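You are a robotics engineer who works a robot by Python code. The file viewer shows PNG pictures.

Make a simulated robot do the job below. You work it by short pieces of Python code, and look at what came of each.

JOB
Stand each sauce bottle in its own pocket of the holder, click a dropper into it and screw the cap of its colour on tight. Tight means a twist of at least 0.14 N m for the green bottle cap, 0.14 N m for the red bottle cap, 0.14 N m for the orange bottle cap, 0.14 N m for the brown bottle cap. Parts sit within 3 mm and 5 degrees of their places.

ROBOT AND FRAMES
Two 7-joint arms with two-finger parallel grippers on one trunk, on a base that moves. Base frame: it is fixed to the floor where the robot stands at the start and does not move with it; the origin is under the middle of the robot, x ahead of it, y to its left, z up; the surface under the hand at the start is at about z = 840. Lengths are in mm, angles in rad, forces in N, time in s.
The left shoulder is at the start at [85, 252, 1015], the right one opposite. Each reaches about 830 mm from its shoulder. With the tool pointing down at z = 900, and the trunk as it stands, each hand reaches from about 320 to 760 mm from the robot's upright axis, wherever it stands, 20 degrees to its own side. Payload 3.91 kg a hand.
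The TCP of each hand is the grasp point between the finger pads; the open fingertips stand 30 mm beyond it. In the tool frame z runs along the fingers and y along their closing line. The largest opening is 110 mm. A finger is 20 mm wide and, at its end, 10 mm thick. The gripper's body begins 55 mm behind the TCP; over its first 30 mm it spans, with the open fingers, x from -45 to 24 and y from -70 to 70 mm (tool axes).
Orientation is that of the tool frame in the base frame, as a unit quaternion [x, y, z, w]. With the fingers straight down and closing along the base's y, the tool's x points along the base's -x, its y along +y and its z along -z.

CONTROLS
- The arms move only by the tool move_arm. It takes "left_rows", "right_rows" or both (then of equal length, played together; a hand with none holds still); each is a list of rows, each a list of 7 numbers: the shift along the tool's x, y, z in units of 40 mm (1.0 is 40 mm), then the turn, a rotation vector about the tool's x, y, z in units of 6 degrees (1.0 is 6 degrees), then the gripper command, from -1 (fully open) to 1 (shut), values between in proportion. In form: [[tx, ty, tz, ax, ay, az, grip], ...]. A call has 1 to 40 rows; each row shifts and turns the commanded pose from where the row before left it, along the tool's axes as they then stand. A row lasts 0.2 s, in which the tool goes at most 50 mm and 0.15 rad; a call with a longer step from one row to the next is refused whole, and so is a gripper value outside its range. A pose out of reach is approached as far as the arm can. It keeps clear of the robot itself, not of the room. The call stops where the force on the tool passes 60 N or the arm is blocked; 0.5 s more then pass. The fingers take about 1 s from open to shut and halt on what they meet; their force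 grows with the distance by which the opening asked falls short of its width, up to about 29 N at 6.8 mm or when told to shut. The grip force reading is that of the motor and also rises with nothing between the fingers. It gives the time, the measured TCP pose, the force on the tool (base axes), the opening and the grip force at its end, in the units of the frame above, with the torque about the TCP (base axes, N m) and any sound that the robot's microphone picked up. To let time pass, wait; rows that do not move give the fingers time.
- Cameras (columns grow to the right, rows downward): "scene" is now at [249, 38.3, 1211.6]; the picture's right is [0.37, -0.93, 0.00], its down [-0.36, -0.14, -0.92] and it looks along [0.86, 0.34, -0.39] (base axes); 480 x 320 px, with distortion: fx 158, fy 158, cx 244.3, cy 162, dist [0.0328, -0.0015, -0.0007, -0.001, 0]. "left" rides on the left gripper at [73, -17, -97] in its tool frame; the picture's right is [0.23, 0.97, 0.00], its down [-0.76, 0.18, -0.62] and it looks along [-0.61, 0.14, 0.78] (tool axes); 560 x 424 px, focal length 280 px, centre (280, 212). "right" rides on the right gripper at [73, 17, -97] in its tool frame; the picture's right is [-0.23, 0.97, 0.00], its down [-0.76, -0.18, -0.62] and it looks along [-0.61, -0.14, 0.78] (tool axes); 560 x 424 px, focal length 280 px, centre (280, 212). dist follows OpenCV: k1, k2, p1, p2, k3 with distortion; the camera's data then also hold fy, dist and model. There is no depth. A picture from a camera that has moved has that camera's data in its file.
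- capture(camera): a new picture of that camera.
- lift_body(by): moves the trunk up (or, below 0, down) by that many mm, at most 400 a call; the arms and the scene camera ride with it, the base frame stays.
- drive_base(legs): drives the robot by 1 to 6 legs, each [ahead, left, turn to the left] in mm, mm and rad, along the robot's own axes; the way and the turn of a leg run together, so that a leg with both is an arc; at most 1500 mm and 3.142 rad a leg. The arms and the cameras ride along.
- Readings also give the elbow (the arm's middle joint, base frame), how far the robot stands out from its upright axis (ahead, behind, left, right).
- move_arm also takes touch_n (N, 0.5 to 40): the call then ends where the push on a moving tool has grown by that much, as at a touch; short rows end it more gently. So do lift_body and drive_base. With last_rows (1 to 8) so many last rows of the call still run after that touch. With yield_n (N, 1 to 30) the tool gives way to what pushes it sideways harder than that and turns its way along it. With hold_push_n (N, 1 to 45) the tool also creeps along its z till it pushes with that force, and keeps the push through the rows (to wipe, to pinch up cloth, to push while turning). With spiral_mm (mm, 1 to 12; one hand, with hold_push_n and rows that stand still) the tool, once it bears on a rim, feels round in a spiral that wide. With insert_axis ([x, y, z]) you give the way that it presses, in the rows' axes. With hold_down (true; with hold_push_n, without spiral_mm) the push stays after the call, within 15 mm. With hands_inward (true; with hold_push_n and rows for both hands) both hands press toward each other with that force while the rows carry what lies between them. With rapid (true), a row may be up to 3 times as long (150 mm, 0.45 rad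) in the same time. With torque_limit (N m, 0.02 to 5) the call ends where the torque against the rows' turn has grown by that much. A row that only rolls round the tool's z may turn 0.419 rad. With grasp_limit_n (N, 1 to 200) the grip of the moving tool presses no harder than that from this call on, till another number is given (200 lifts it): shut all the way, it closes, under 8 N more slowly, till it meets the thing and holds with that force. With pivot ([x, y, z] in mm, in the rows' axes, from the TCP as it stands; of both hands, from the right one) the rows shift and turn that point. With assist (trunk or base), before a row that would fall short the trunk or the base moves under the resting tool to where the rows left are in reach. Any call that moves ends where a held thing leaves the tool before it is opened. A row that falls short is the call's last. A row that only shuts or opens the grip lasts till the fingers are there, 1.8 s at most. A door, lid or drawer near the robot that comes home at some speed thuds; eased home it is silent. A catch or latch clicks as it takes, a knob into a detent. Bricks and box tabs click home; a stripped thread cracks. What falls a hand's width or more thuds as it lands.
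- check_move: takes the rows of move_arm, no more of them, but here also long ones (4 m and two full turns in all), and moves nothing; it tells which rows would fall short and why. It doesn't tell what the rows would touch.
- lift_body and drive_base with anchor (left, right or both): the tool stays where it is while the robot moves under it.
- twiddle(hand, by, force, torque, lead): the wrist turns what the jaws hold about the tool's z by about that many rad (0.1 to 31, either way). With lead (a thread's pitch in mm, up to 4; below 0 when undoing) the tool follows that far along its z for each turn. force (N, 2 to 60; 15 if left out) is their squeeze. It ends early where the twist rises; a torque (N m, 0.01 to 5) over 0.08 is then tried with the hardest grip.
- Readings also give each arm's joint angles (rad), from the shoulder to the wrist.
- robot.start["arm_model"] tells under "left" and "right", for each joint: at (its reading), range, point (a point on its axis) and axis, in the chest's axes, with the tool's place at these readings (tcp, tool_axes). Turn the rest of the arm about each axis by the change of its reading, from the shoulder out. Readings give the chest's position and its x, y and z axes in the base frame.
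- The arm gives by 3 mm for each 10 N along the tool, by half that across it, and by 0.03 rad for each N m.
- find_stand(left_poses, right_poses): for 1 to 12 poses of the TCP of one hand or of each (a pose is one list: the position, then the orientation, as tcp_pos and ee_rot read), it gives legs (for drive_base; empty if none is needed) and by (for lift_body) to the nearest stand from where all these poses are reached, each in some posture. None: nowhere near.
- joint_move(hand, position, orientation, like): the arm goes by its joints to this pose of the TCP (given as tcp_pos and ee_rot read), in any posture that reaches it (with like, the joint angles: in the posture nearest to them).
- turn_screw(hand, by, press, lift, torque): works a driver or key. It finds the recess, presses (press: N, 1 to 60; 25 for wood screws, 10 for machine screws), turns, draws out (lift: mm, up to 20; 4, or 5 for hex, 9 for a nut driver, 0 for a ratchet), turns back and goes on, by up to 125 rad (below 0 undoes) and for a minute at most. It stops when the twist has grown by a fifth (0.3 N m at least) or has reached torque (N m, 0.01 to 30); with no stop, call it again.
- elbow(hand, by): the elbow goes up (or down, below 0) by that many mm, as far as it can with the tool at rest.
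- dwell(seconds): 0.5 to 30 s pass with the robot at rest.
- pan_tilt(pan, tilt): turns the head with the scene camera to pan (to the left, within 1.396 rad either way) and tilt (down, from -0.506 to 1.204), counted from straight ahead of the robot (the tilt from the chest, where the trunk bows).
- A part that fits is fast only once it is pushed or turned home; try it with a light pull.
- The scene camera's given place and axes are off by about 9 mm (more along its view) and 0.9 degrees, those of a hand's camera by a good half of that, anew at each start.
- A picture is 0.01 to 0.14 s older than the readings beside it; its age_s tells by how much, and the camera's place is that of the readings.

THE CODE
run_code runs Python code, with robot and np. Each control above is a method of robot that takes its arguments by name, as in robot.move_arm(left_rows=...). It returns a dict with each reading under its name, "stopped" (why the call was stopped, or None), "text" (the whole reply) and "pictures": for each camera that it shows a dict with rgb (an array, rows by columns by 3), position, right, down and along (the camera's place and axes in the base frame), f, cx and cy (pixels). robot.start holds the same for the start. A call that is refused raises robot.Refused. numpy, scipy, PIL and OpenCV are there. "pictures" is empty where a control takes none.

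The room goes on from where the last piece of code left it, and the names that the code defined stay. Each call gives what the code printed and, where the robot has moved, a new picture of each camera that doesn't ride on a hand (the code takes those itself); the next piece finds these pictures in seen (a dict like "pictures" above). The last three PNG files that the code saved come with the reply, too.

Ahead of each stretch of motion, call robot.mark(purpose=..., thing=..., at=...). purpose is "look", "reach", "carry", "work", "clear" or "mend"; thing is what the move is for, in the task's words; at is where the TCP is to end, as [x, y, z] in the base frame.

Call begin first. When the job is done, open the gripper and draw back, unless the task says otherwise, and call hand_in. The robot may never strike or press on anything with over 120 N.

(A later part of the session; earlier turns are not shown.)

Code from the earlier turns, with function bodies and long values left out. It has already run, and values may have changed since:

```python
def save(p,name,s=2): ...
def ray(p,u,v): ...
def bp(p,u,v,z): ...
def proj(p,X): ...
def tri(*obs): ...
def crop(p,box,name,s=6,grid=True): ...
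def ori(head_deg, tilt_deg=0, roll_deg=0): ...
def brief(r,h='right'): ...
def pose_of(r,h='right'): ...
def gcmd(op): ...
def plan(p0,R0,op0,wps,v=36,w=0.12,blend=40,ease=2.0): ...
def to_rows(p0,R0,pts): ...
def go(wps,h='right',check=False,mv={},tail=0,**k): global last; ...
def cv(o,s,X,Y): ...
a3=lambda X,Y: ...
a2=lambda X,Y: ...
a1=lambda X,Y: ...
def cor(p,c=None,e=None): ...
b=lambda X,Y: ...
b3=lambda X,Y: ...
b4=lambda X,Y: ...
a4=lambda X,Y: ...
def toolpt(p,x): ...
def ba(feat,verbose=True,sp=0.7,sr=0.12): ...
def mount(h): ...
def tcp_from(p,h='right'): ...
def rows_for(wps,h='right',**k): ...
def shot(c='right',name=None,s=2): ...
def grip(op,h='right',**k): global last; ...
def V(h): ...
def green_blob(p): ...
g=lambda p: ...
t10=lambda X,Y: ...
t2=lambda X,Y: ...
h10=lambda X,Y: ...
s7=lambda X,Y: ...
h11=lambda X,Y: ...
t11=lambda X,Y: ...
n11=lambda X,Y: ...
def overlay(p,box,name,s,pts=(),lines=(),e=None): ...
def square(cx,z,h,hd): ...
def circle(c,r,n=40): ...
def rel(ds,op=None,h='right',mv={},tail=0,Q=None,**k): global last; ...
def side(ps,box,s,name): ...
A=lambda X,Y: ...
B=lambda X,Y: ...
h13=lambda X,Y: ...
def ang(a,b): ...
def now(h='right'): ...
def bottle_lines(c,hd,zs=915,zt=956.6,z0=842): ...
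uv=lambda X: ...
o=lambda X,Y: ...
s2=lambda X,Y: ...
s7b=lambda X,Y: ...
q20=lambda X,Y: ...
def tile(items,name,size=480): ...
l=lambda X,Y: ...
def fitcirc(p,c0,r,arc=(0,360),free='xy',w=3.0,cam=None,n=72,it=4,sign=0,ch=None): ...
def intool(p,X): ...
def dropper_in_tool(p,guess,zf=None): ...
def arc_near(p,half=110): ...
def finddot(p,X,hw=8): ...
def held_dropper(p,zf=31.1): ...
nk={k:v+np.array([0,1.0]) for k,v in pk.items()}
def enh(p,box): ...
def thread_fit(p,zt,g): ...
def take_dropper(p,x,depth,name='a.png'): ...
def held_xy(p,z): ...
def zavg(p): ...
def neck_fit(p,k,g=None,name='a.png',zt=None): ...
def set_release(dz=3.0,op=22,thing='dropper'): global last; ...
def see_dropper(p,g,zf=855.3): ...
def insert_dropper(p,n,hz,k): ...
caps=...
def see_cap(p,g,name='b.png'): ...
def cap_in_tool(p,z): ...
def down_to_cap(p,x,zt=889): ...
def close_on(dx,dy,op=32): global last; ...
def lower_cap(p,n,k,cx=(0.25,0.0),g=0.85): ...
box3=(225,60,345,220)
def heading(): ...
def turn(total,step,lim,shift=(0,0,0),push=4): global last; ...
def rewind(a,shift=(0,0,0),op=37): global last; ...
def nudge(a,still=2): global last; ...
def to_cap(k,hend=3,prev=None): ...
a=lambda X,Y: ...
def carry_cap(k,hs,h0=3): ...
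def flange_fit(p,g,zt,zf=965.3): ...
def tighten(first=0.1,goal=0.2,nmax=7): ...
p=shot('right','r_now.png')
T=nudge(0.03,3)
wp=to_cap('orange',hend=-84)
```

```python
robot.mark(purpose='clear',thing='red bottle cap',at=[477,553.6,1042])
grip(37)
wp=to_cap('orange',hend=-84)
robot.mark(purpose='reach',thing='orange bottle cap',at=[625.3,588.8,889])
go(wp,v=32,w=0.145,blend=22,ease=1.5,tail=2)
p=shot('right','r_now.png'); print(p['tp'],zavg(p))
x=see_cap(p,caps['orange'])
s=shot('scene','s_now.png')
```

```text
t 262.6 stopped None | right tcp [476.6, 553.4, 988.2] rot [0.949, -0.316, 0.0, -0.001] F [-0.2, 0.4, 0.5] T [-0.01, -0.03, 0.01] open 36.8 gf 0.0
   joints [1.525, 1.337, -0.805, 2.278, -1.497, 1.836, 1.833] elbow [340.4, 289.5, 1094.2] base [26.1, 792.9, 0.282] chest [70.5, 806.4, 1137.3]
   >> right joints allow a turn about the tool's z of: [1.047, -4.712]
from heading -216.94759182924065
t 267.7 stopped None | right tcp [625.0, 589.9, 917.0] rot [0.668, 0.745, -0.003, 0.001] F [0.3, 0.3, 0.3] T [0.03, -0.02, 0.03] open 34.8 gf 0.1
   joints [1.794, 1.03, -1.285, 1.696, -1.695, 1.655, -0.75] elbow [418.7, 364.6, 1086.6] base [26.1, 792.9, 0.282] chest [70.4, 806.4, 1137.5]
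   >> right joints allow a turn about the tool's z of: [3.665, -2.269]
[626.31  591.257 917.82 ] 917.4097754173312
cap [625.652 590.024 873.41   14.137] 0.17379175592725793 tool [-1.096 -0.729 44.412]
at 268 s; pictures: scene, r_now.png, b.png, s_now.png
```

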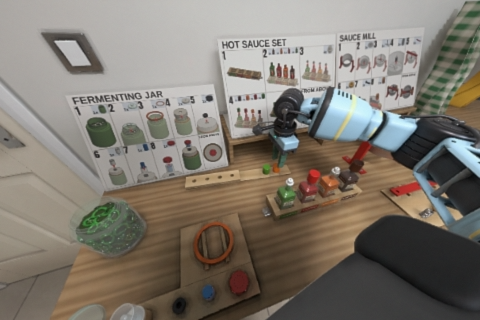

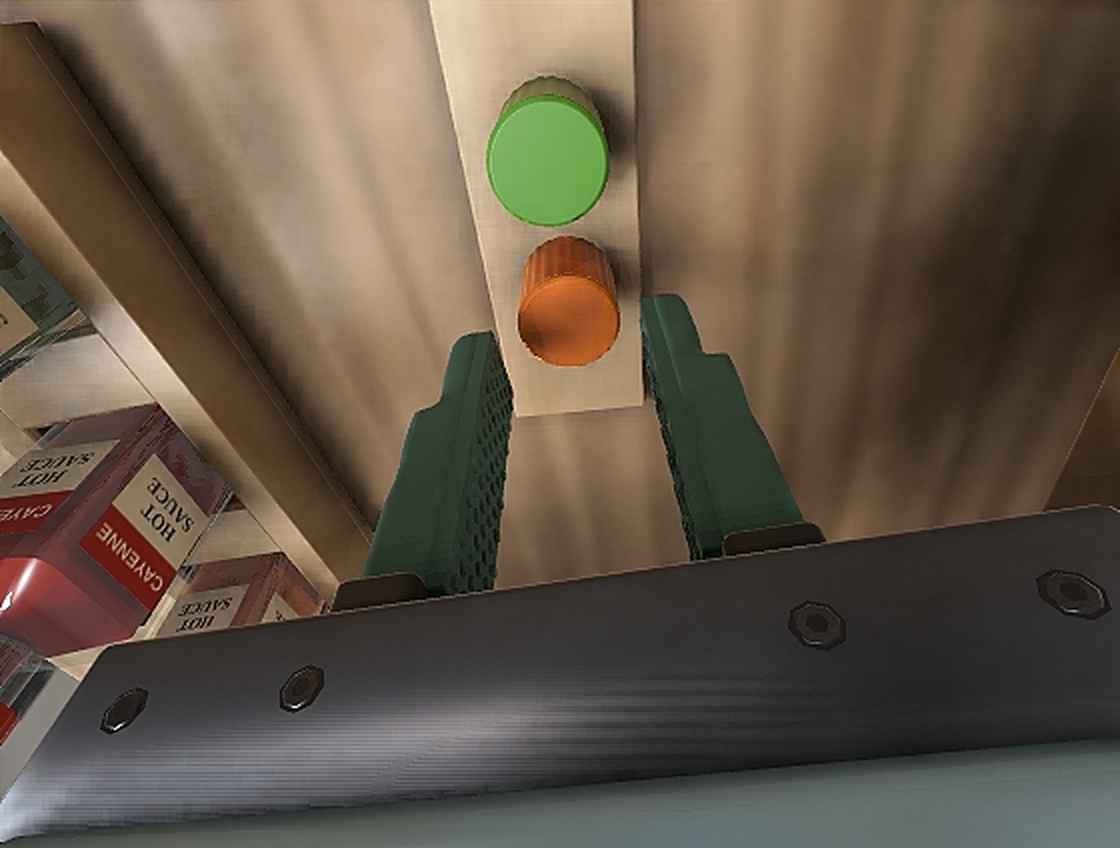

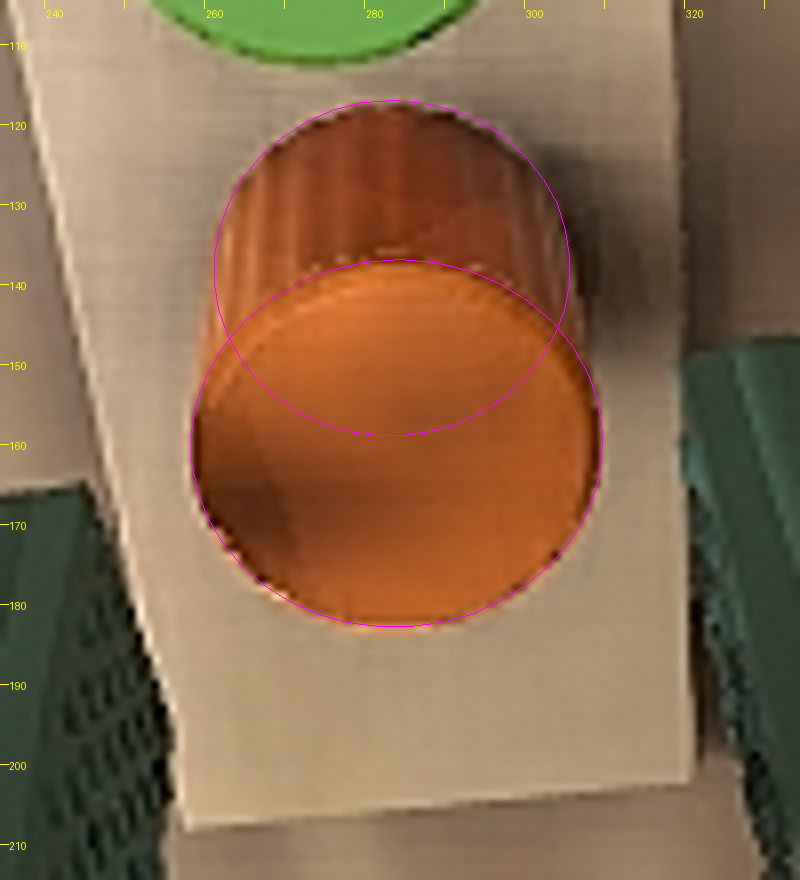

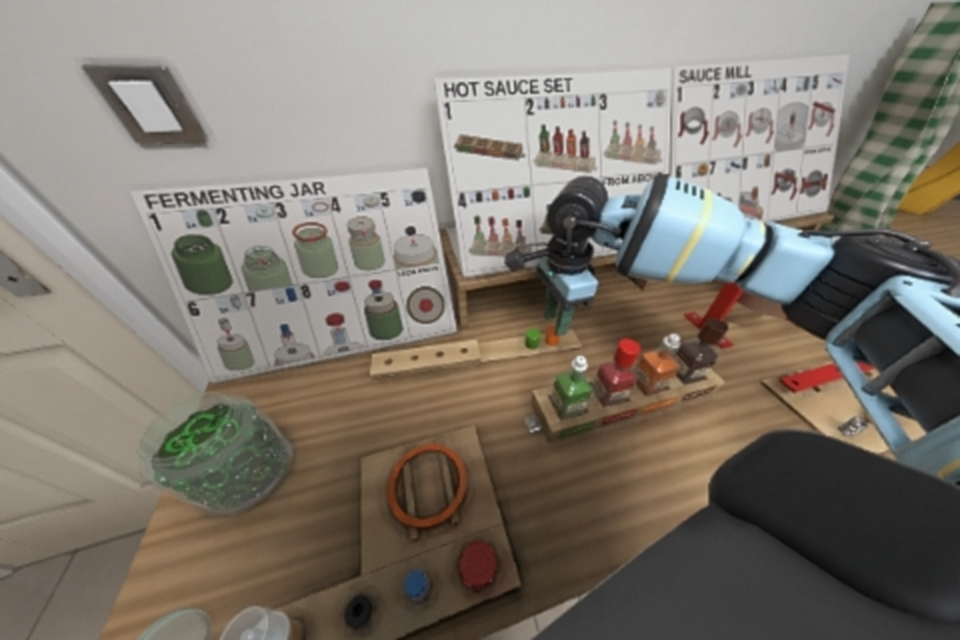

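```python
q,hz=down_to_cap(p,x)
crop(q,box3,'b.png',6)
```

```text
move [ -0.567  -1.077 -28.41 ]
t 269.5 stopped None | right tcp [624.4, 589.0, 887.8] rot [0.668, 0.745, -0.003, 0.001] F [0.6, 0.0, -0.1] T [0.02, 0.0, 0.02] open 34.8 gf 0.1
   joints [1.742, 1.03, -1.3, 1.688, -1.728, 1.595, -0.759] elbow [415.5, 361.4, 1075.3] base [26.1, 792.9, 0.282] chest [70.5, 806.3, 1137.5]
   >> right joints allow a turn about the tool's z of: [3.665, -2.269]
15.267997389670313 (array([-0.103, -0.188, 15.268]), 0.14, array([ 0.02 , -0.226, 43.768]), 0.11)
at 270 s; pictures: scene, b.png
```

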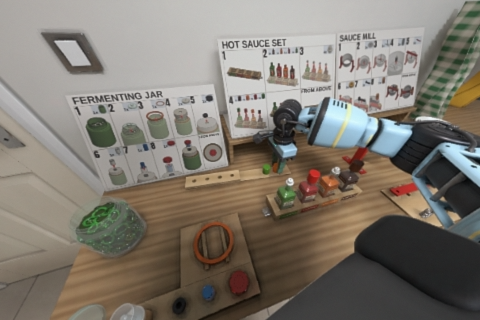

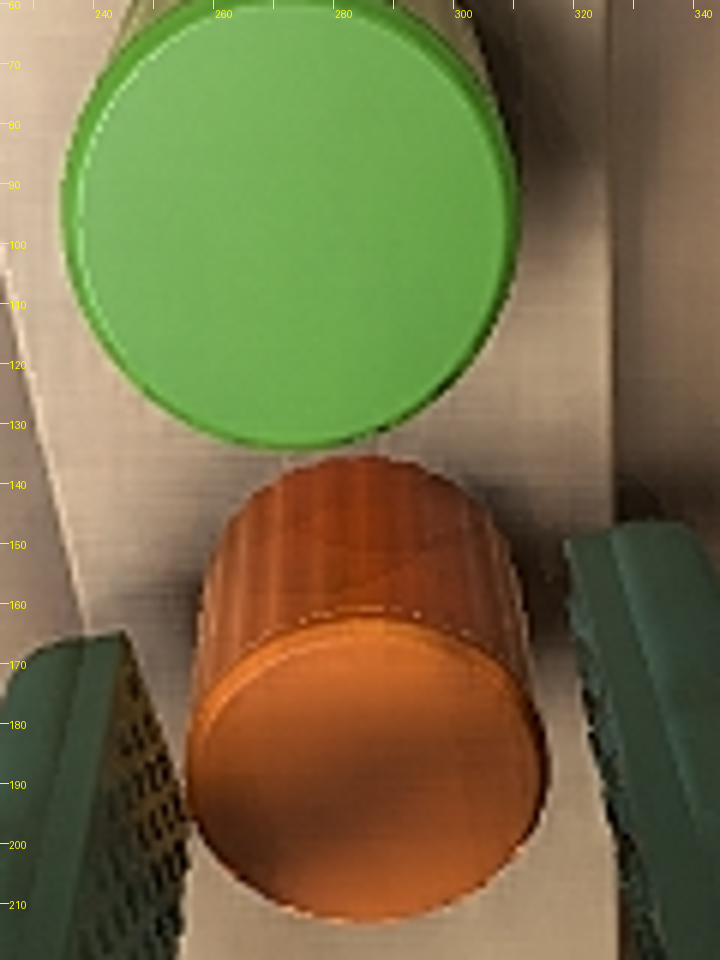

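```python
grip(0)
q=shot('right'); print(cap_in_tool(q,15.3))
p,n=carry_cap('orange',31,h0=-84)
f=flange_fit(p,nk['orange'],zavg(p)); print('flange',f,'neck',n); print(cap_in_tool(p,15.3))
crop(p,(225,40,345,220),'b.png',5)
```

```text
t 270.1 stopped None | right tcp [624.4, 589.0, 887.6] rot [0.668, 0.745, -0.003, 0.001] F [0.5, 0.0, 0.1] T [-0.03, 0.0, -0.01] open 26.8 gf 29.0
   joints [1.742, 1.03, -1.3, 1.688, -1.728, 1.595, -0.759] elbow [415.5, 361.4, 1075.3] base [26.1, 792.9, 0.282] chest [70.5, 806.3, 1137.5]
   >> right joints allow a turn about the tool's z of: [3.665, -2.269]
(array([-0.466, -0.119, 15.3  ]), 0.11, array([-0.16 , -0.084, 43.8  ]), 0.14)
21 rows: every row is in reach
t 275.3 stopped None | right tcp [485.3, 480.6, 1033.9] rot [-0.265, 0.964, 0.002, 0.001] F [0.2, 0.3, 0.5] T [-0.01, 0.0, 0.01] open 26.9 gf 29.4
   joints [1.871, 1.543, -1.063, 2.166, -1.386, 1.84, -2.745] elbow [285.5, 262.3, 1136.0] base [26.1, 792.9, 0.282] chest [70.6, 806.4, 1137.4]
   >> right joints allow a turn about the tool's z of: [5.76, -0.175]
[ 486.556  481.607 1033.942] [485.6 480.5]
neck [488.857 483.363 955.521] 0.11085802315454074 tool [-2.854 -0.026 78.422]
flange (array([484.999, 481.862, 965.321]), 0.10406510523095057) neck [488.857 483.363 955.521]
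(array([-0.627, -0.148, 15.3  ]), 0.16, array([-0.237, -0.099, 43.8  ]), 0.17)
at 275 s; pictures: scene, right.png, a.png, b.png
```

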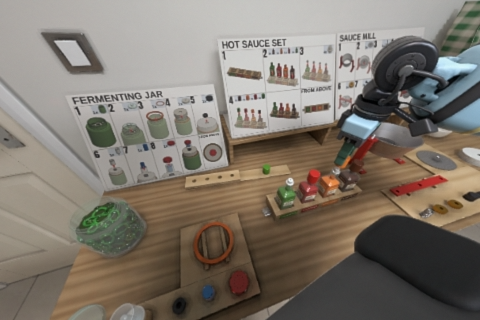

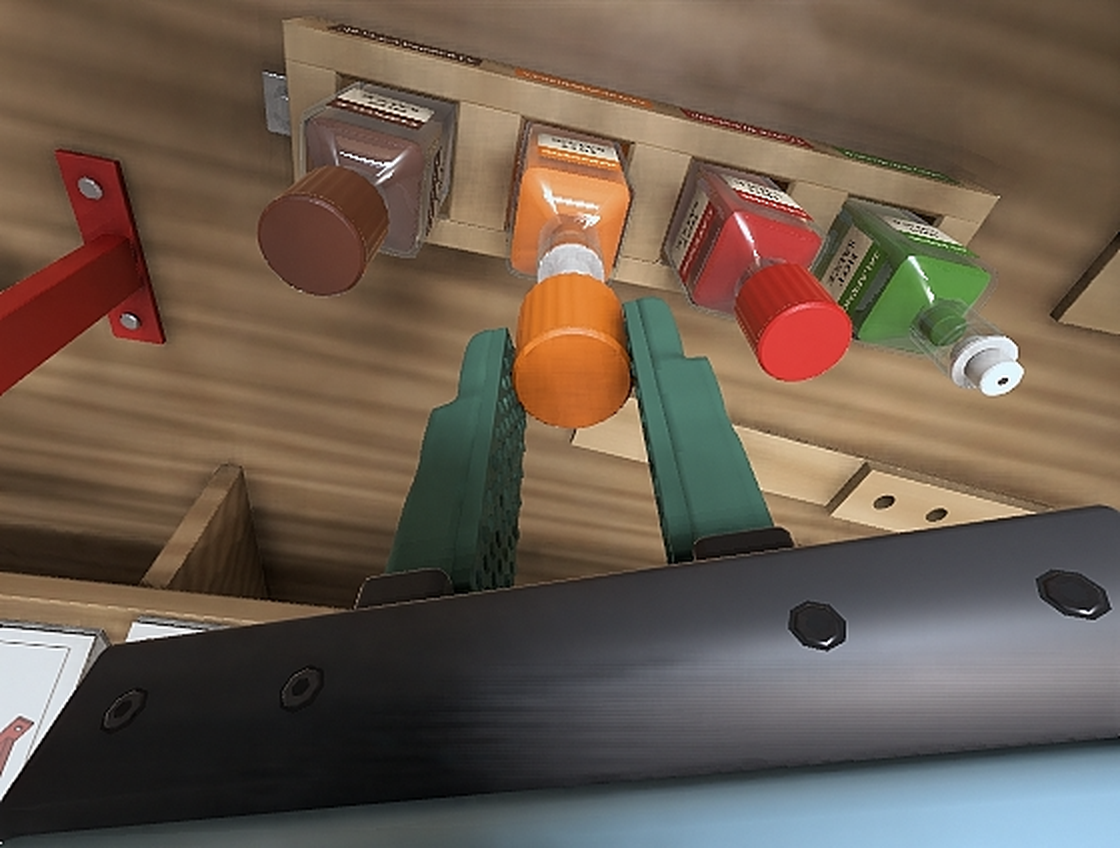

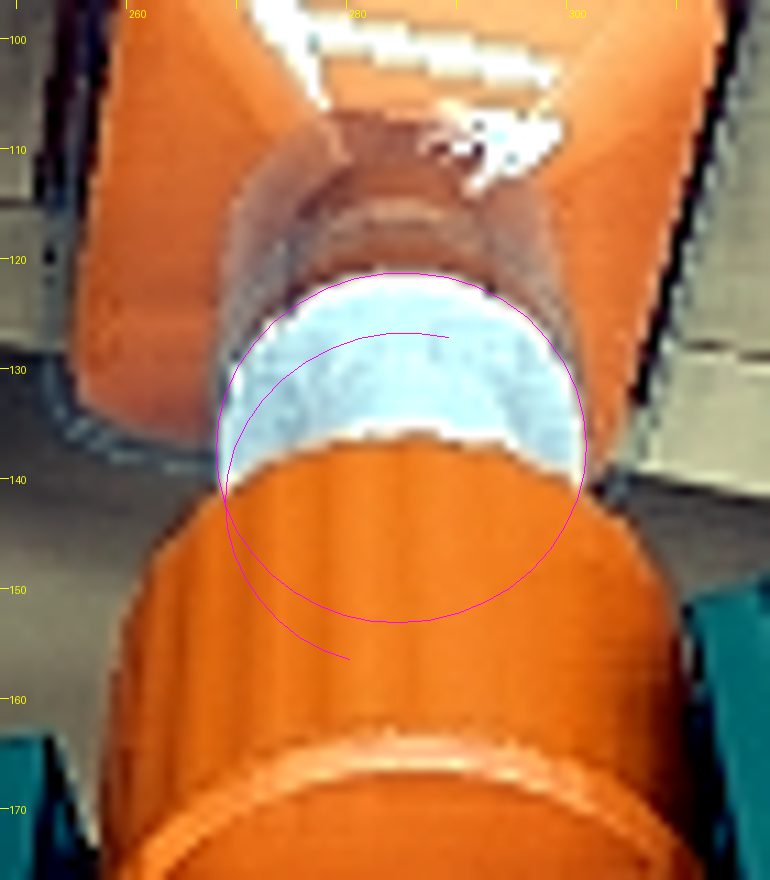

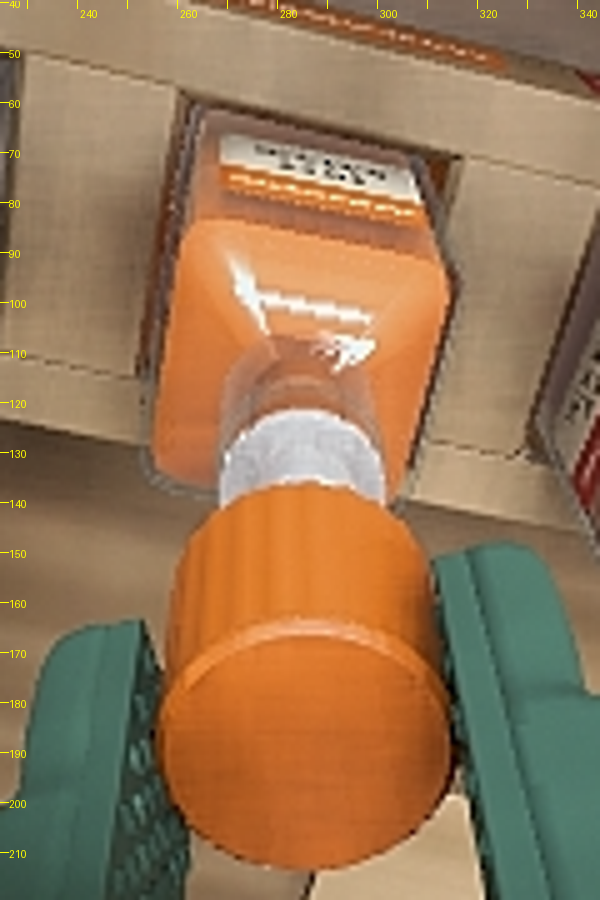

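```python
q=lower_cap(p,f[0],'orange',cx=(-0.25,-0.1),g=0.7)
print(cap_in_tool(q,15.3)); crop(q,(225,40,345,220),'b.png',5)
```

```text
shift [-1.209  0.019  0.   ]
t 278.1 stopped stopped in row 12 (right hand): the force on the tool changed by as much as was asked; the commanded pose now lies on the row's line, as far along as the tool got | right tcp [484.6, 481.4, 999.1] rot [-0.264, 0.964, 0.002, 0.002] F [1.4, 2.0, 0.1] T [0.02, -0.11, -0.02] open 26.9 gf 29.3
   joints [1.794, 1.58, -1.108, 2.201, -1.445, 1.728, -2.759] elbow [277.4, 256.3, 1136.1] base [26.1, 792.9, 0.282] chest [70.4, 806.5, 1137.4]
   >> right joints allow a turn about the tool's z of: [5.76, -0.175]
   >> stopped in row 12 (right hand): the force on the tool changed by as much as was asked; the commanded pose now lies on the row's line, as far along as the tool got
at touch 998.3370816322854 [484.996 479.538 997.574]
(array([-0.72 , -0.141, 15.3  ]), 0.21, array([-0.215, -0.174, 43.8  ]), 0.1)
at 278 s; pictures: scene, b.png
```

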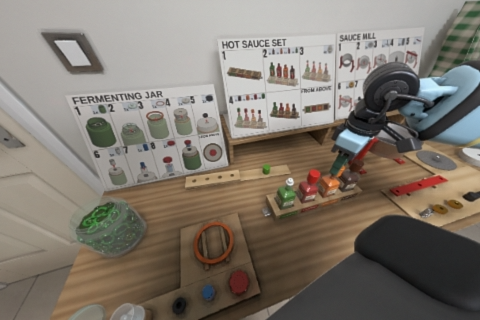

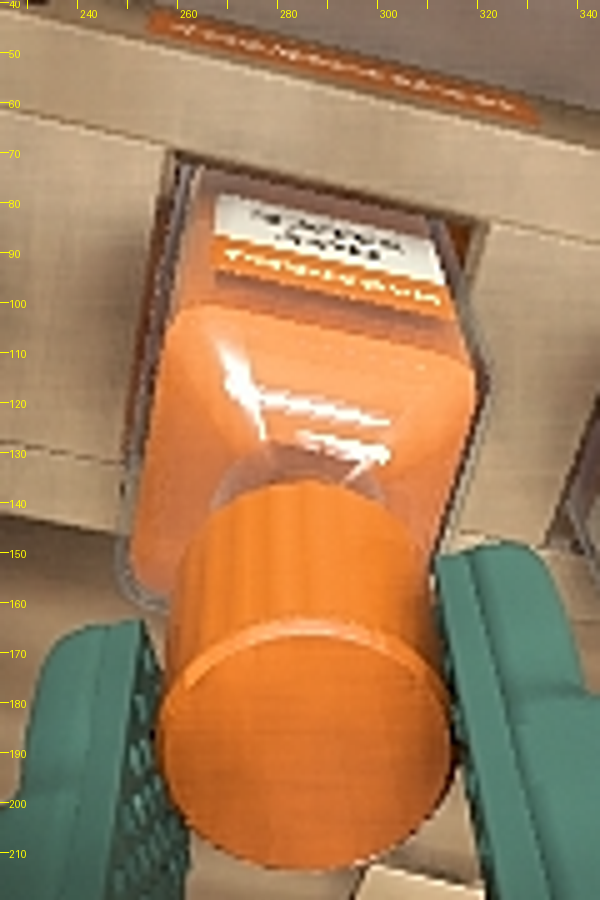

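```python
robot.mark(purpose='work',thing='orange bottle cap',at=[485.3,481,996])
r=turn(5.6,0.35,0.1,shift=(0.5,0.5,0))
p=shot('right','r_now.png'); z1=zavg(p); print(z1,p['tp'])
```

```text
t 282.5 stopped None | right tcp [485.3, 481.5, 995.9] rot [-0.574, 0.819, -0.002, 0.003] F [1.3, 0.6, 2.3] T [0.07, 0.03, 0.0] open 26.9 gf 29.2
   joints [1.539, 1.581, -0.864, 2.208, -1.456, 1.717, 2.84] elbow [278.5, 256.4, 1134.6] base [26.2, 792.9, 0.282] chest [70.5, 806.6, 1137.4]
   >> right joints allow a turn about the tool's z of: [0.175, -5.76]
turned 5.599 heading 70.1093602891317
995.9684595675196 [485.955 481.178 996.037]
at 282 s; pictures: scene, r_now.png
```

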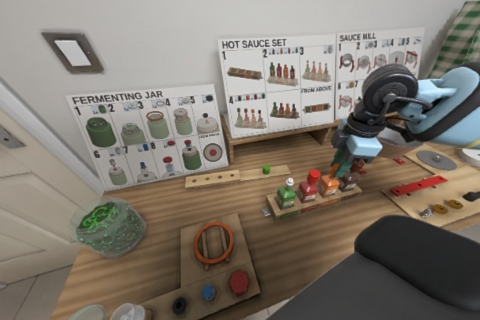

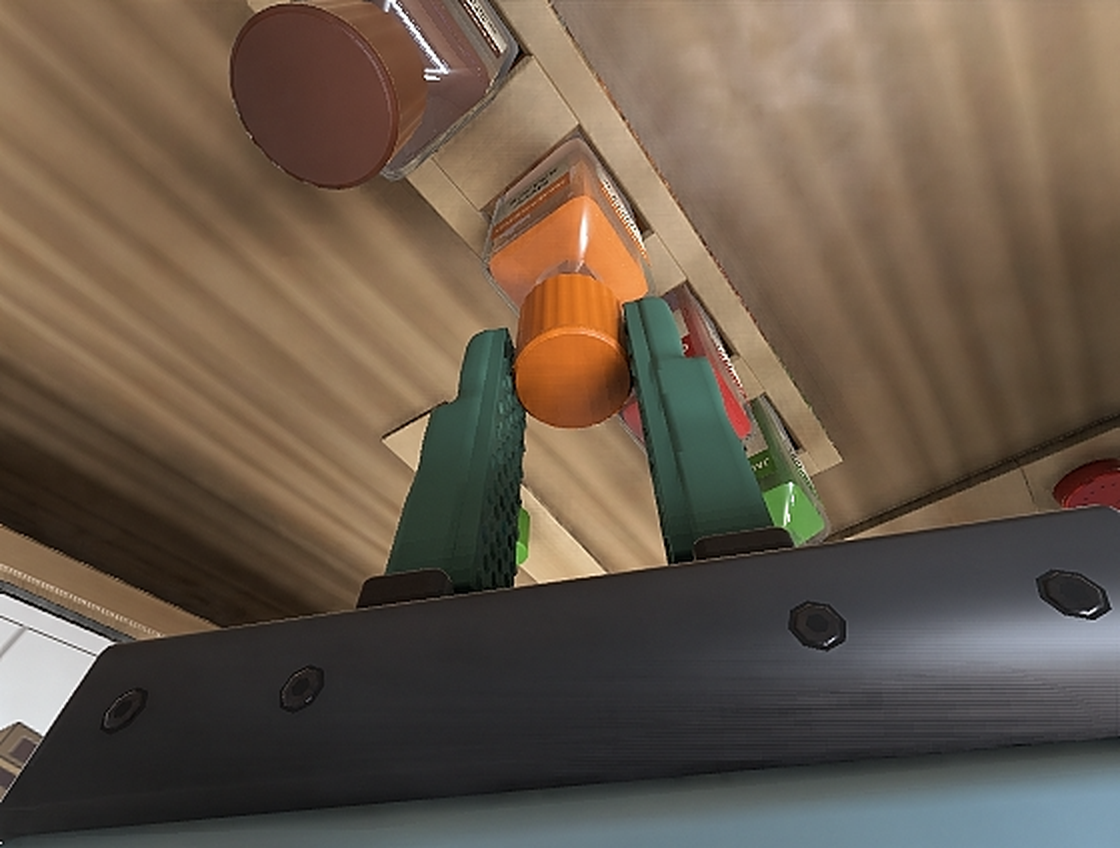

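```python
rewind(5.6)
p=shot('right'); z2=zavg(p); hz=15.3-(z1-z2); print(z2,p['tp'],hz,cap_in_tool(p,hz)); crop(p,(225,40,345,220),'b.png',5)
```

```text
t 286.4 stopped None | right tcp [484.6, 480.8, 994.8] rot [-0.268, 0.963, 0.001, 0.002] F [0.0, 0.3, -1.1] T [-0.01, 0.01, -0.01] open 36.7 gf 0.1
   joints [1.349, 1.583, -0.679, 2.206, -1.454, 1.716, -2.766] elbow [276.0, 255.6, 1137.3] base [26.2, 792.9, 0.282] chest [70.6, 806.4, 1137.4]
   >> right joints allow a turn about the tool's z of: [5.76, -0.175]
994.8320138800029 [484.496 481.504 994.864] 14.163554312483303 (array([-2.27 , -0.189, 14.164]), 0.2, array([-1.776, -0.024, 42.664]), 0.22)
at 286 s; pictures: scene, b.png
```

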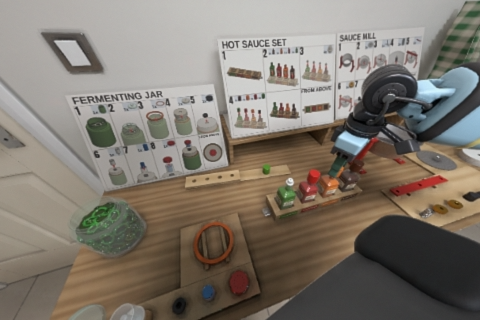

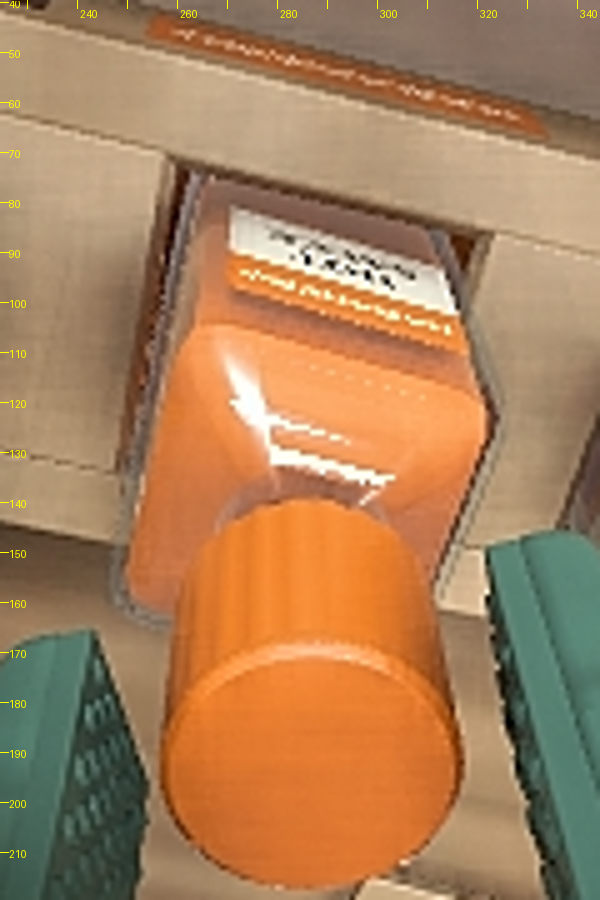

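```python
close_on(-1.6,0,37)
r=turn(5.6,0.35,0.1)
p=shot('right'); z1=zavg(p); print(z1,p['tp'],cap_in_tool(p,hz))
if not r['stopped']:
    rewind(2.3)
    p=shot('right','r_now.png'); z2=zavg(p); hz=hz-(z1-z2); print(z2,p['tp'],hz,cap_in_tool(p,hz))
```

```text
t 287.3 stopped None | right tcp [487.3, 480.4, 994.6] rot [-0.267, 0.964, 0.0, 0.001] F [-0.6, 0.0, 0.4] T [-0.01, 0.01, -0.01] open 26.7 gf 29.2
   joints [1.351, 1.573, -0.677, 2.199, -1.457, 1.724, -2.761] elbow [278.1, 257.6, 1131.4] base [26.1, 792.9, 0.282] chest [70.5, 806.4, 1137.4]
   >> right joints allow a turn about the tool's z of: [5.76, -0.175]
t 291.5 stopped None | right tcp [486.3, 481.3, 990.8] rot [-0.571, 0.821, 0.001, 0.001] F [-1.8, 0.2, 2.5] T [-0.1, 0.18, -0.04] open 26.7 gf 28.9
   joints [1.192, 1.576, -0.531, 2.201, -1.459, 1.712, 2.843] elbow [278.1, 259.9, 1134.7] base [26.2, 792.9, 0.282] chest [70.1, 806.5, 1137.4]
   >> right joints allow a turn about the tool's z of: [0.175, -5.76]
turned 5.604 heading 69.64938934457898
991.515007768998 [486.536 480.005 992.23 ] (array([-0.098, -0.221, 14.164]), 0.19, array([-0.116, -0.141, 42.664]), 0.11)
t 293.6 stopped None | right tcp [486.8, 481.6, 990.1] rot [0.981, 0.192, 0.004, -0.001] F [0.1, 0.0, 0.1] T [0.03, 0.01, 0.01] open 36.8 gf 0.0
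   joints [1.14, 1.58, -0.483, 2.204, -1.464, 1.702, 0.536] elbow [277.4, 253.4, 1134.7] base [26.1, 792.9, 0.282] chest [70.4, 806.4, 1137.4]
   >> right joints allow a turn about the tool's z of: [2.443, -3.491]
990.5351142824113 [487.101 482.609 990.97 ] 13.183660825896641 (array([-2.903, -0.306, 13.184]), 0.26, array([-3.136,  0.072, 41.684]), 0.12)
at 294 s; pictures: scene, r_now.png
```

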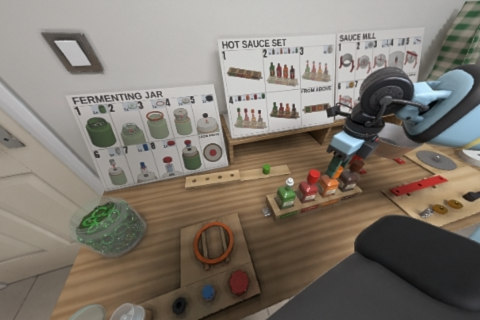

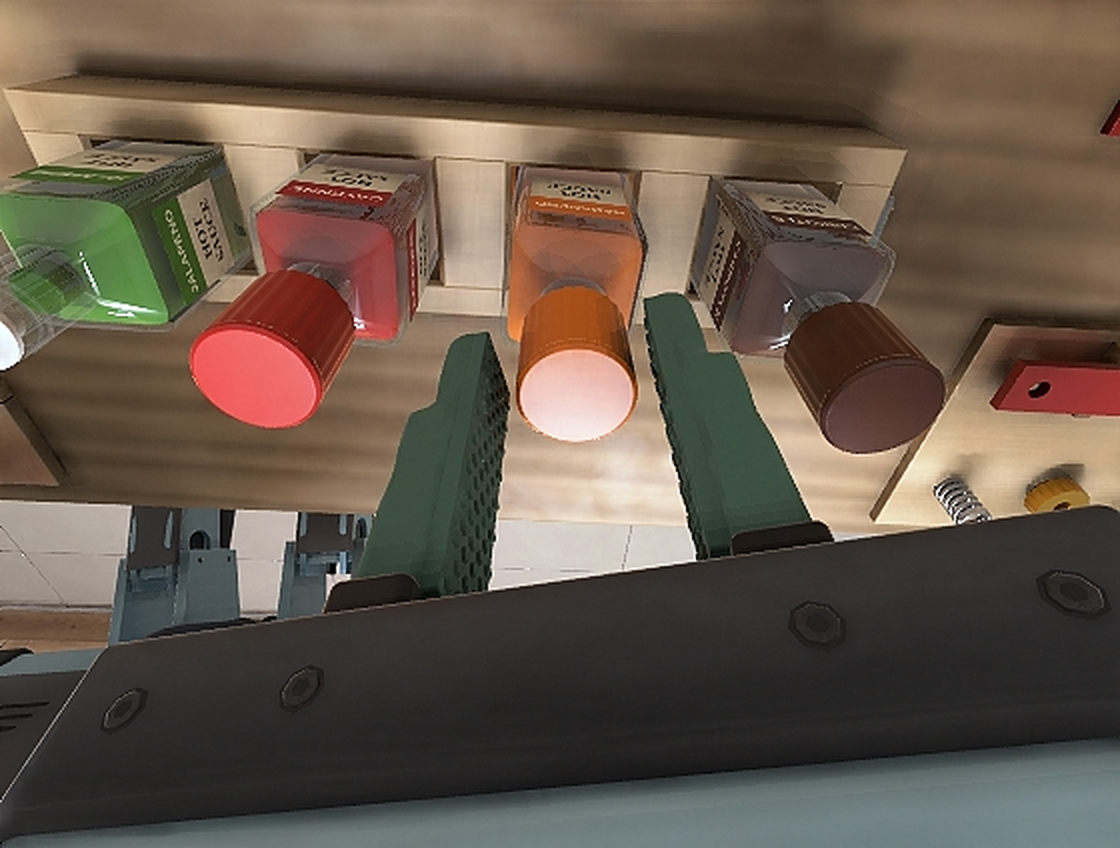

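```python
close_on(-2.4,0,37)
r=turn(2.0,0.1,0.12)
if r['stopped']:
    T=tighten(first=0.1,goal=0.21); print(T)
p=shot('right','r_now.png'); print(zavg(p),p['tp'])
```

```text
t 294.6 stopped None | right tcp [484.4, 481.0, 990.4] rot [0.982, 0.19, 0.002, -0.001] F [0.6, -0.3, 1.3] T [0.02, -0.03, -0.04] open 27.0 gf 29.1
   joints [1.138, 1.59, -0.485, 2.21, -1.457, 1.693, 0.539] elbow [274.2, 259.1, 1138.0] base [26.1, 792.9, 0.282] chest [70.5, 806.3, 1137.4]
   >> right joints allow a turn about the tool's z of: [2.443, -3.491]
t 297.7 stopped stopped in row 13 (right hand): the torque grew by the amount asked; the commanded pose is now the measured one | right tcp [484.2, 481.8, 989.8] rot [0.927, -0.375, 0.003, -0.002] F [-0.4, -0.2, 0.4] T [0.0, -0.01, 0.01] open 27.0 gf 28.9
   joints [1.105, 1.592, -0.456, 2.211, -1.461, 1.689, 1.689] elbow [274.2, 259.1, 1138.0] base [26.1, 792.9, 0.282] chest [70.5, 806.3, 1137.4]
   >> right joints allow a turn about the tool's z of: [1.222, -4.538]
   >> stopped in row 13 (right hand): the torque grew by the amount asked; the commanded pose is now the measured one
turned 1.15 heading 135.92595003740257
0.1 j7 1.784 T [0.01, 0.01, 0.18] F [1.0, 0.0, -0.4] []
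0.035 j7 1.82 T [-0.03, 0.02, 0.23] F [0.7, 0.0, 0.3] []
0.23
989.315564948485 [486.479 481.465 988.831]
at 300 s; pictures: scene, r_now.png
```

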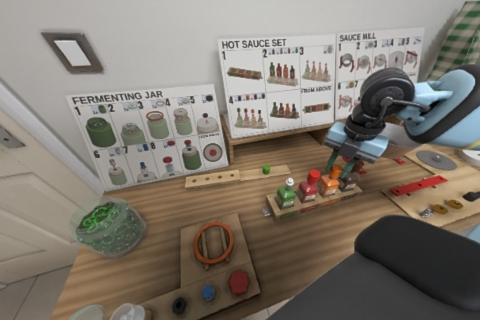

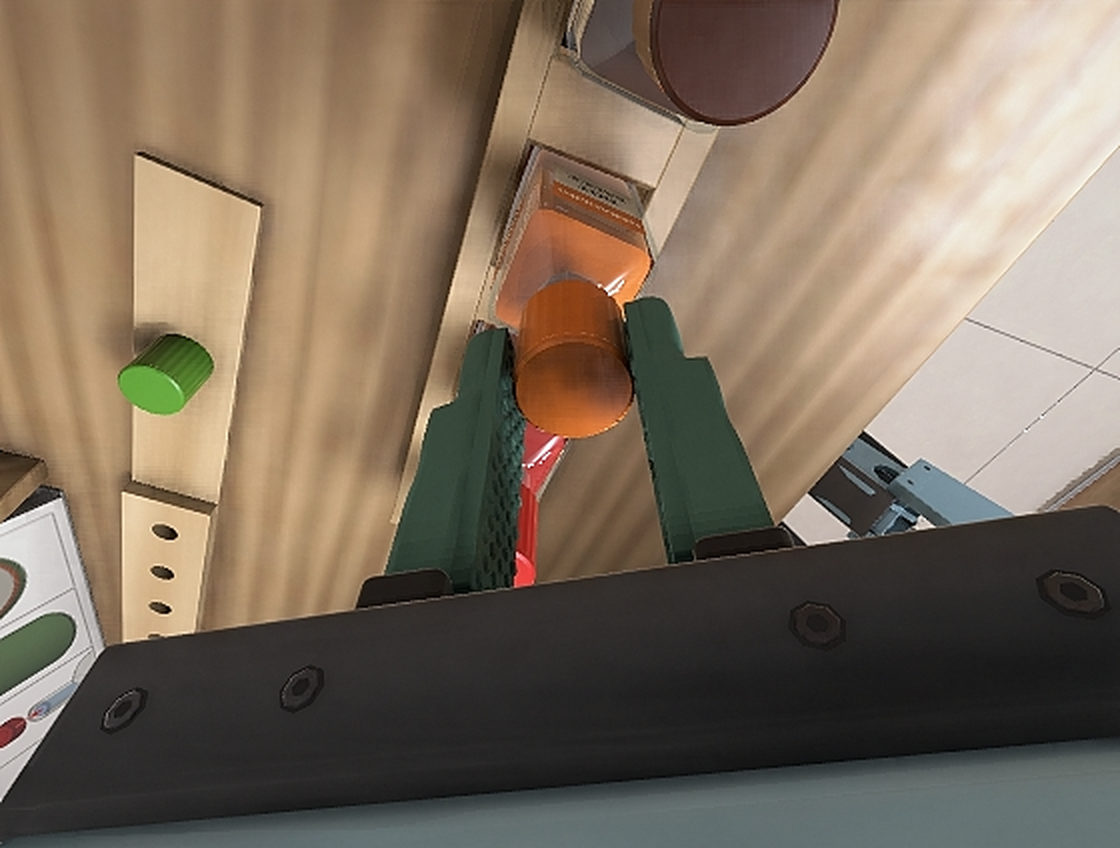

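```python
wp=to_cap('green',hend=3)
go(wp,check=True,v=32,w=0.145,blend=22,ease=1.5,tail=2)
robot.mark(purpose='clear',thing='orange bottle cap',at=[485,481,1042])
grip(37)
wp=to_cap('green',hend=3)
robot.mark(purpose='reach',thing='green bottle cap',at=[625.0,629.4,889])
go(wp,v=32,w=0.145,blend=22,ease=1.5,tail=2)
p=shot('right','r_now.png'); print(p['tp'],zavg(p))
x=see_cap(p,caps['green'])
```

```text
from heading -231.43839488038194
37 rows: every row is in reach
t 300.1 stopped None | right tcp [484.4, 481.7, 989.8] rot [0.899, -0.438, 0.002, -0.002] F [0.0, 0.7, 0.6] T [0.01, -0.02, 0.02] open 36.8 gf 0.1
   joints [1.101, 1.592, -0.452, 2.211, -1.463, 1.689, 1.827] elbow [274.4, 258.7, 1138.2] base [26.1, 792.9, 0.282] chest [70.5, 806.3, 1137.4]
   >> right joints allow a turn about the tool's z of: [1.047, -4.712]
from heading -231.97457595103884
t 307.6 stopped None | right tcp [627.9, 629.0, 915.3] rot [-0.027, 1.0, 0.001, -0.001] F [0.6, -0.2, -0.6] T [-0.01, -0.03, 0.02] open 34.6 gf 0.1
   joints [1.826, 0.941, -1.333, 1.672, -1.693, 1.641, -2.201] elbow [436.0, 387.1, 1088.0] base [26.1, 792.9, 0.282] chest [70.5, 806.4, 1139.3]
   >> right joints allow a turn about the tool's z of: [5.236, -0.698]
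[627.652 629.287 915.89 ] 915.5949667387418
cap [625.788 630.303 873.295  13.605] 0.1851315567488958 tool [ 1.741  1.125 42.597]
at 308 s; pictures: scene, r_now.png, b.png
```

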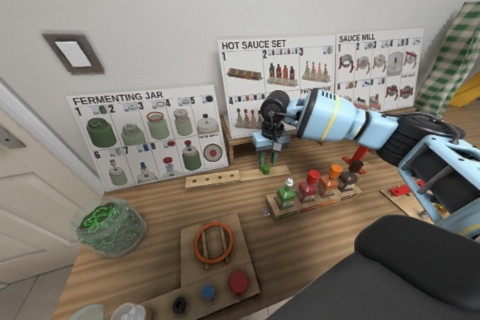

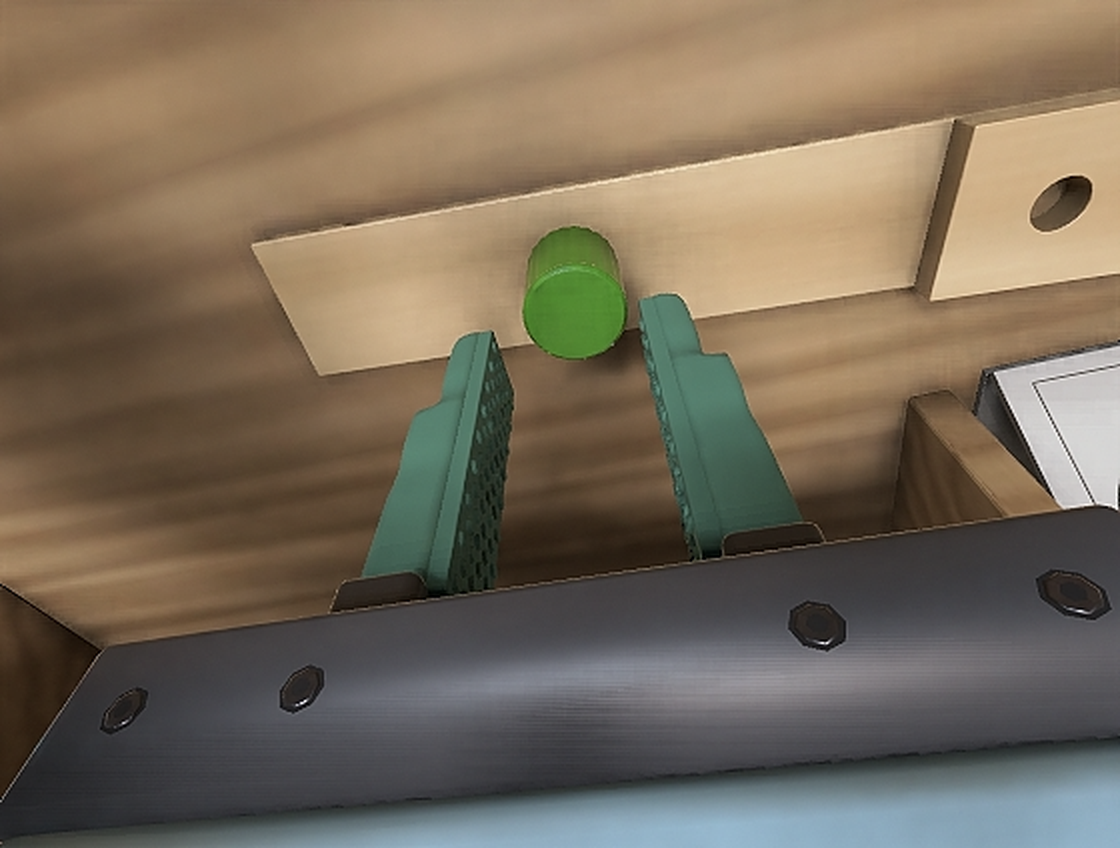

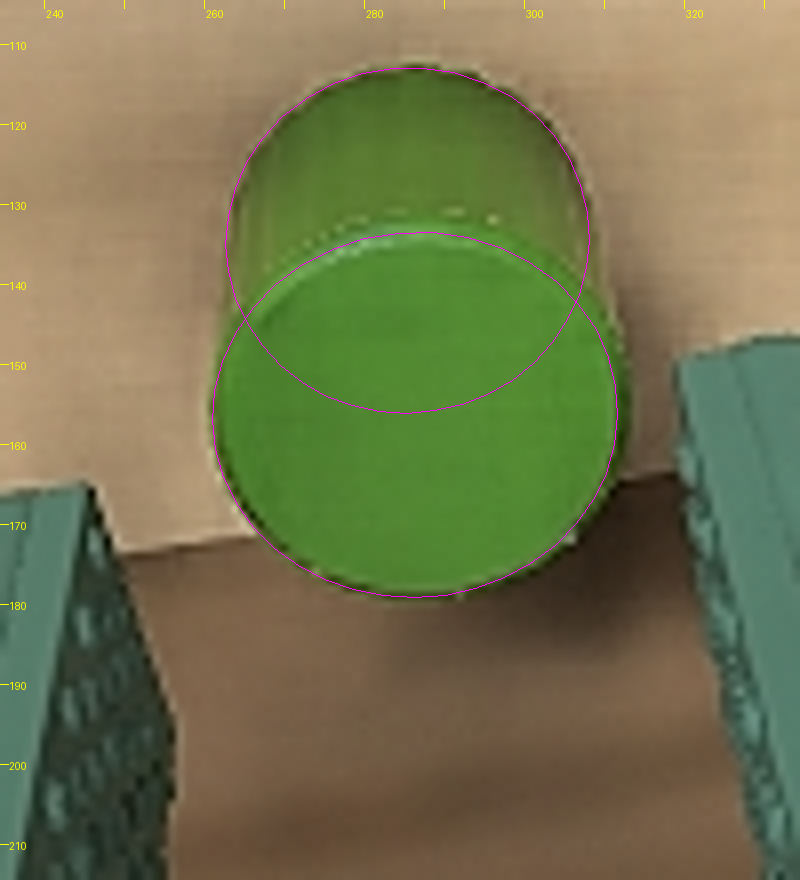

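```python
q,hz=down_to_cap(p,x+[-0.3,0.3,0])
crop(q,box3,'b.png',6)
```

```text
move [ -1.913   1.192 -26.595]
t 309.4 stopped None | right tcp [624.5, 630.7, 887.5] rot [-0.027, 1.0, 0.001, -0.001] F [-0.1, -0.6, 0.2] T [0.04, 0.01, 0.0] open 34.6 gf 0.1
   joints [1.777, 0.939, -1.349, 1.674, -1.728, 1.588, -2.196] elbow [435.8, 388.8, 1077.3] base [26.1, 792.9, 0.282] chest [70.6, 806.5, 1139.3]
   >> right joints allow a turn about the tool's z of: [5.236, -0.698]
13.71830791038201 (array([-0.322, -0.329, 13.718]), 0.32, array([-1.016, -0.107, 42.218]), 0.12)
at 309 s; pictures: scene, b.png
```

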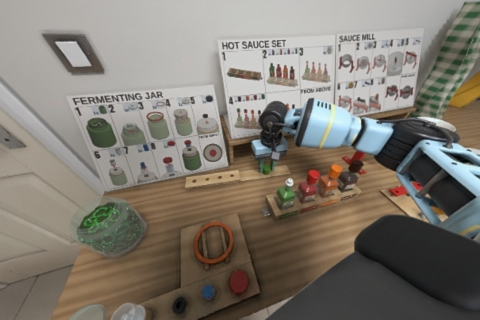

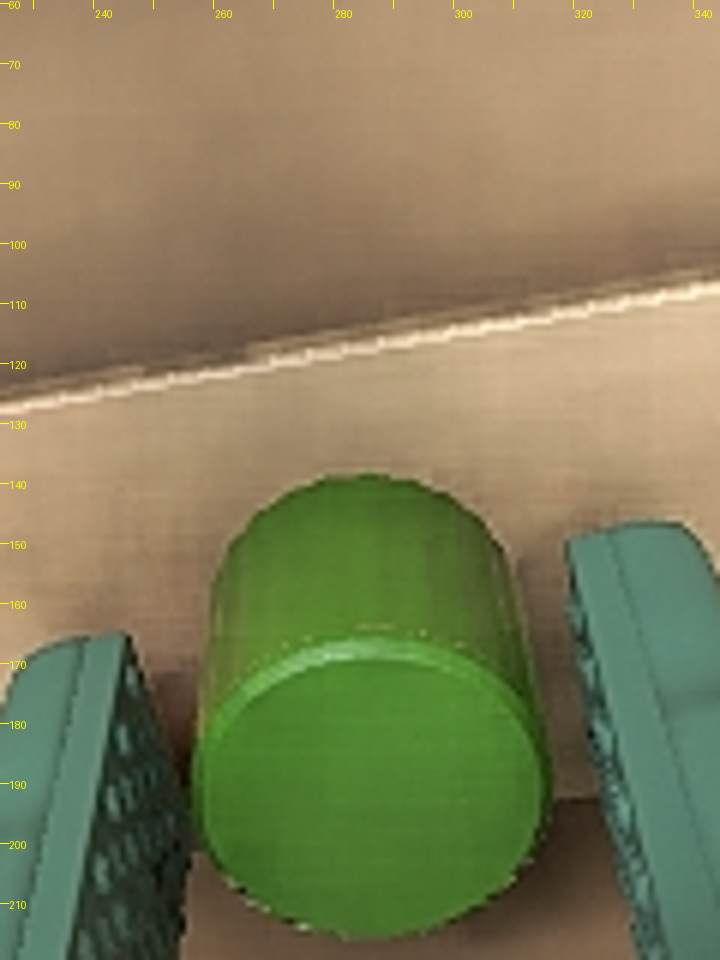

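```python
print(cap_in_tool(q,14.5))
close_on(-0.8,0,34.6)
q=shot('right'); print(zavg(q),cap_in_tool(q,14.5))
p,n=carry_cap('green',54,h0=3)
f=flange_fit(p,nk['green'],zavg(p)); print('flange',f,'neck',n); print(cap_in_tool(p,14.5))
crop(p,(225,40,345,220),'b.png',5)
```

```text
(array([-0.985, -0.45 , 14.5  ]), 0.28, array([-1.351, -0.176, 43.   ]), 0.11)
t 310.6 stopped None | right tcp [624.7, 631.6, 887.1] rot [-0.027, 1.0, 0.001, -0.001] F [0.3, -0.2, 0.3] T [0.01, 0.0, 0.02] open 26.9 gf 28.9
   joints [1.777, 0.937, -1.349, 1.669, -1.728, 1.588, -2.197] elbow [433.2, 386.5, 1075.7] base [26.1, 792.9, 0.282] chest [70.5, 806.4, 1139.3]
   >> right joints allow a turn about the tool's z of: [5.236, -0.698]
887.2576427217648 (array([-0.243,  0.1  , 14.5  ]), 0.33, array([-0.364, -0.09 , 43.   ]), 0.18)
12 rows: every row is in reach
t 314.1 stopped None | right tcp [468.4, 623.6, 1036.5] rot [-0.454, 0.891, 0.001, 0.0] F [0.2, -0.2, 0.3] T [-0.03, 0.0, -0.02] open 26.9 gf 29.4
   joints [2.009, 1.134, -1.176, 2.253, -1.351, 1.857, -2.653] elbow [396.1, 339.2, 1133.5] base [26.1, 792.9, 0.282] chest [70.5, 805.1, 1137.3]
   >> right joints allow a turn about the tool's z of: [5.585, -0.349]
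[ 468.581  624.598 1037.461] [471.2 624.8]
neck [470.223 623.652 955.98 ] 0.20285354675649658 tool [-0.328 -2.009 81.477]
flange (array([472.442, 625.188, 965.78 ]), 0.15401977895298763) neck [470.223 623.652 955.98 ]
(array([-0.23 , -0.082, 14.5  ]), 0.13, array([-0.375, -0.061, 43.   ]), 0.19)
at 314 s; pictures: scene, right.png, a.png, b.png
```

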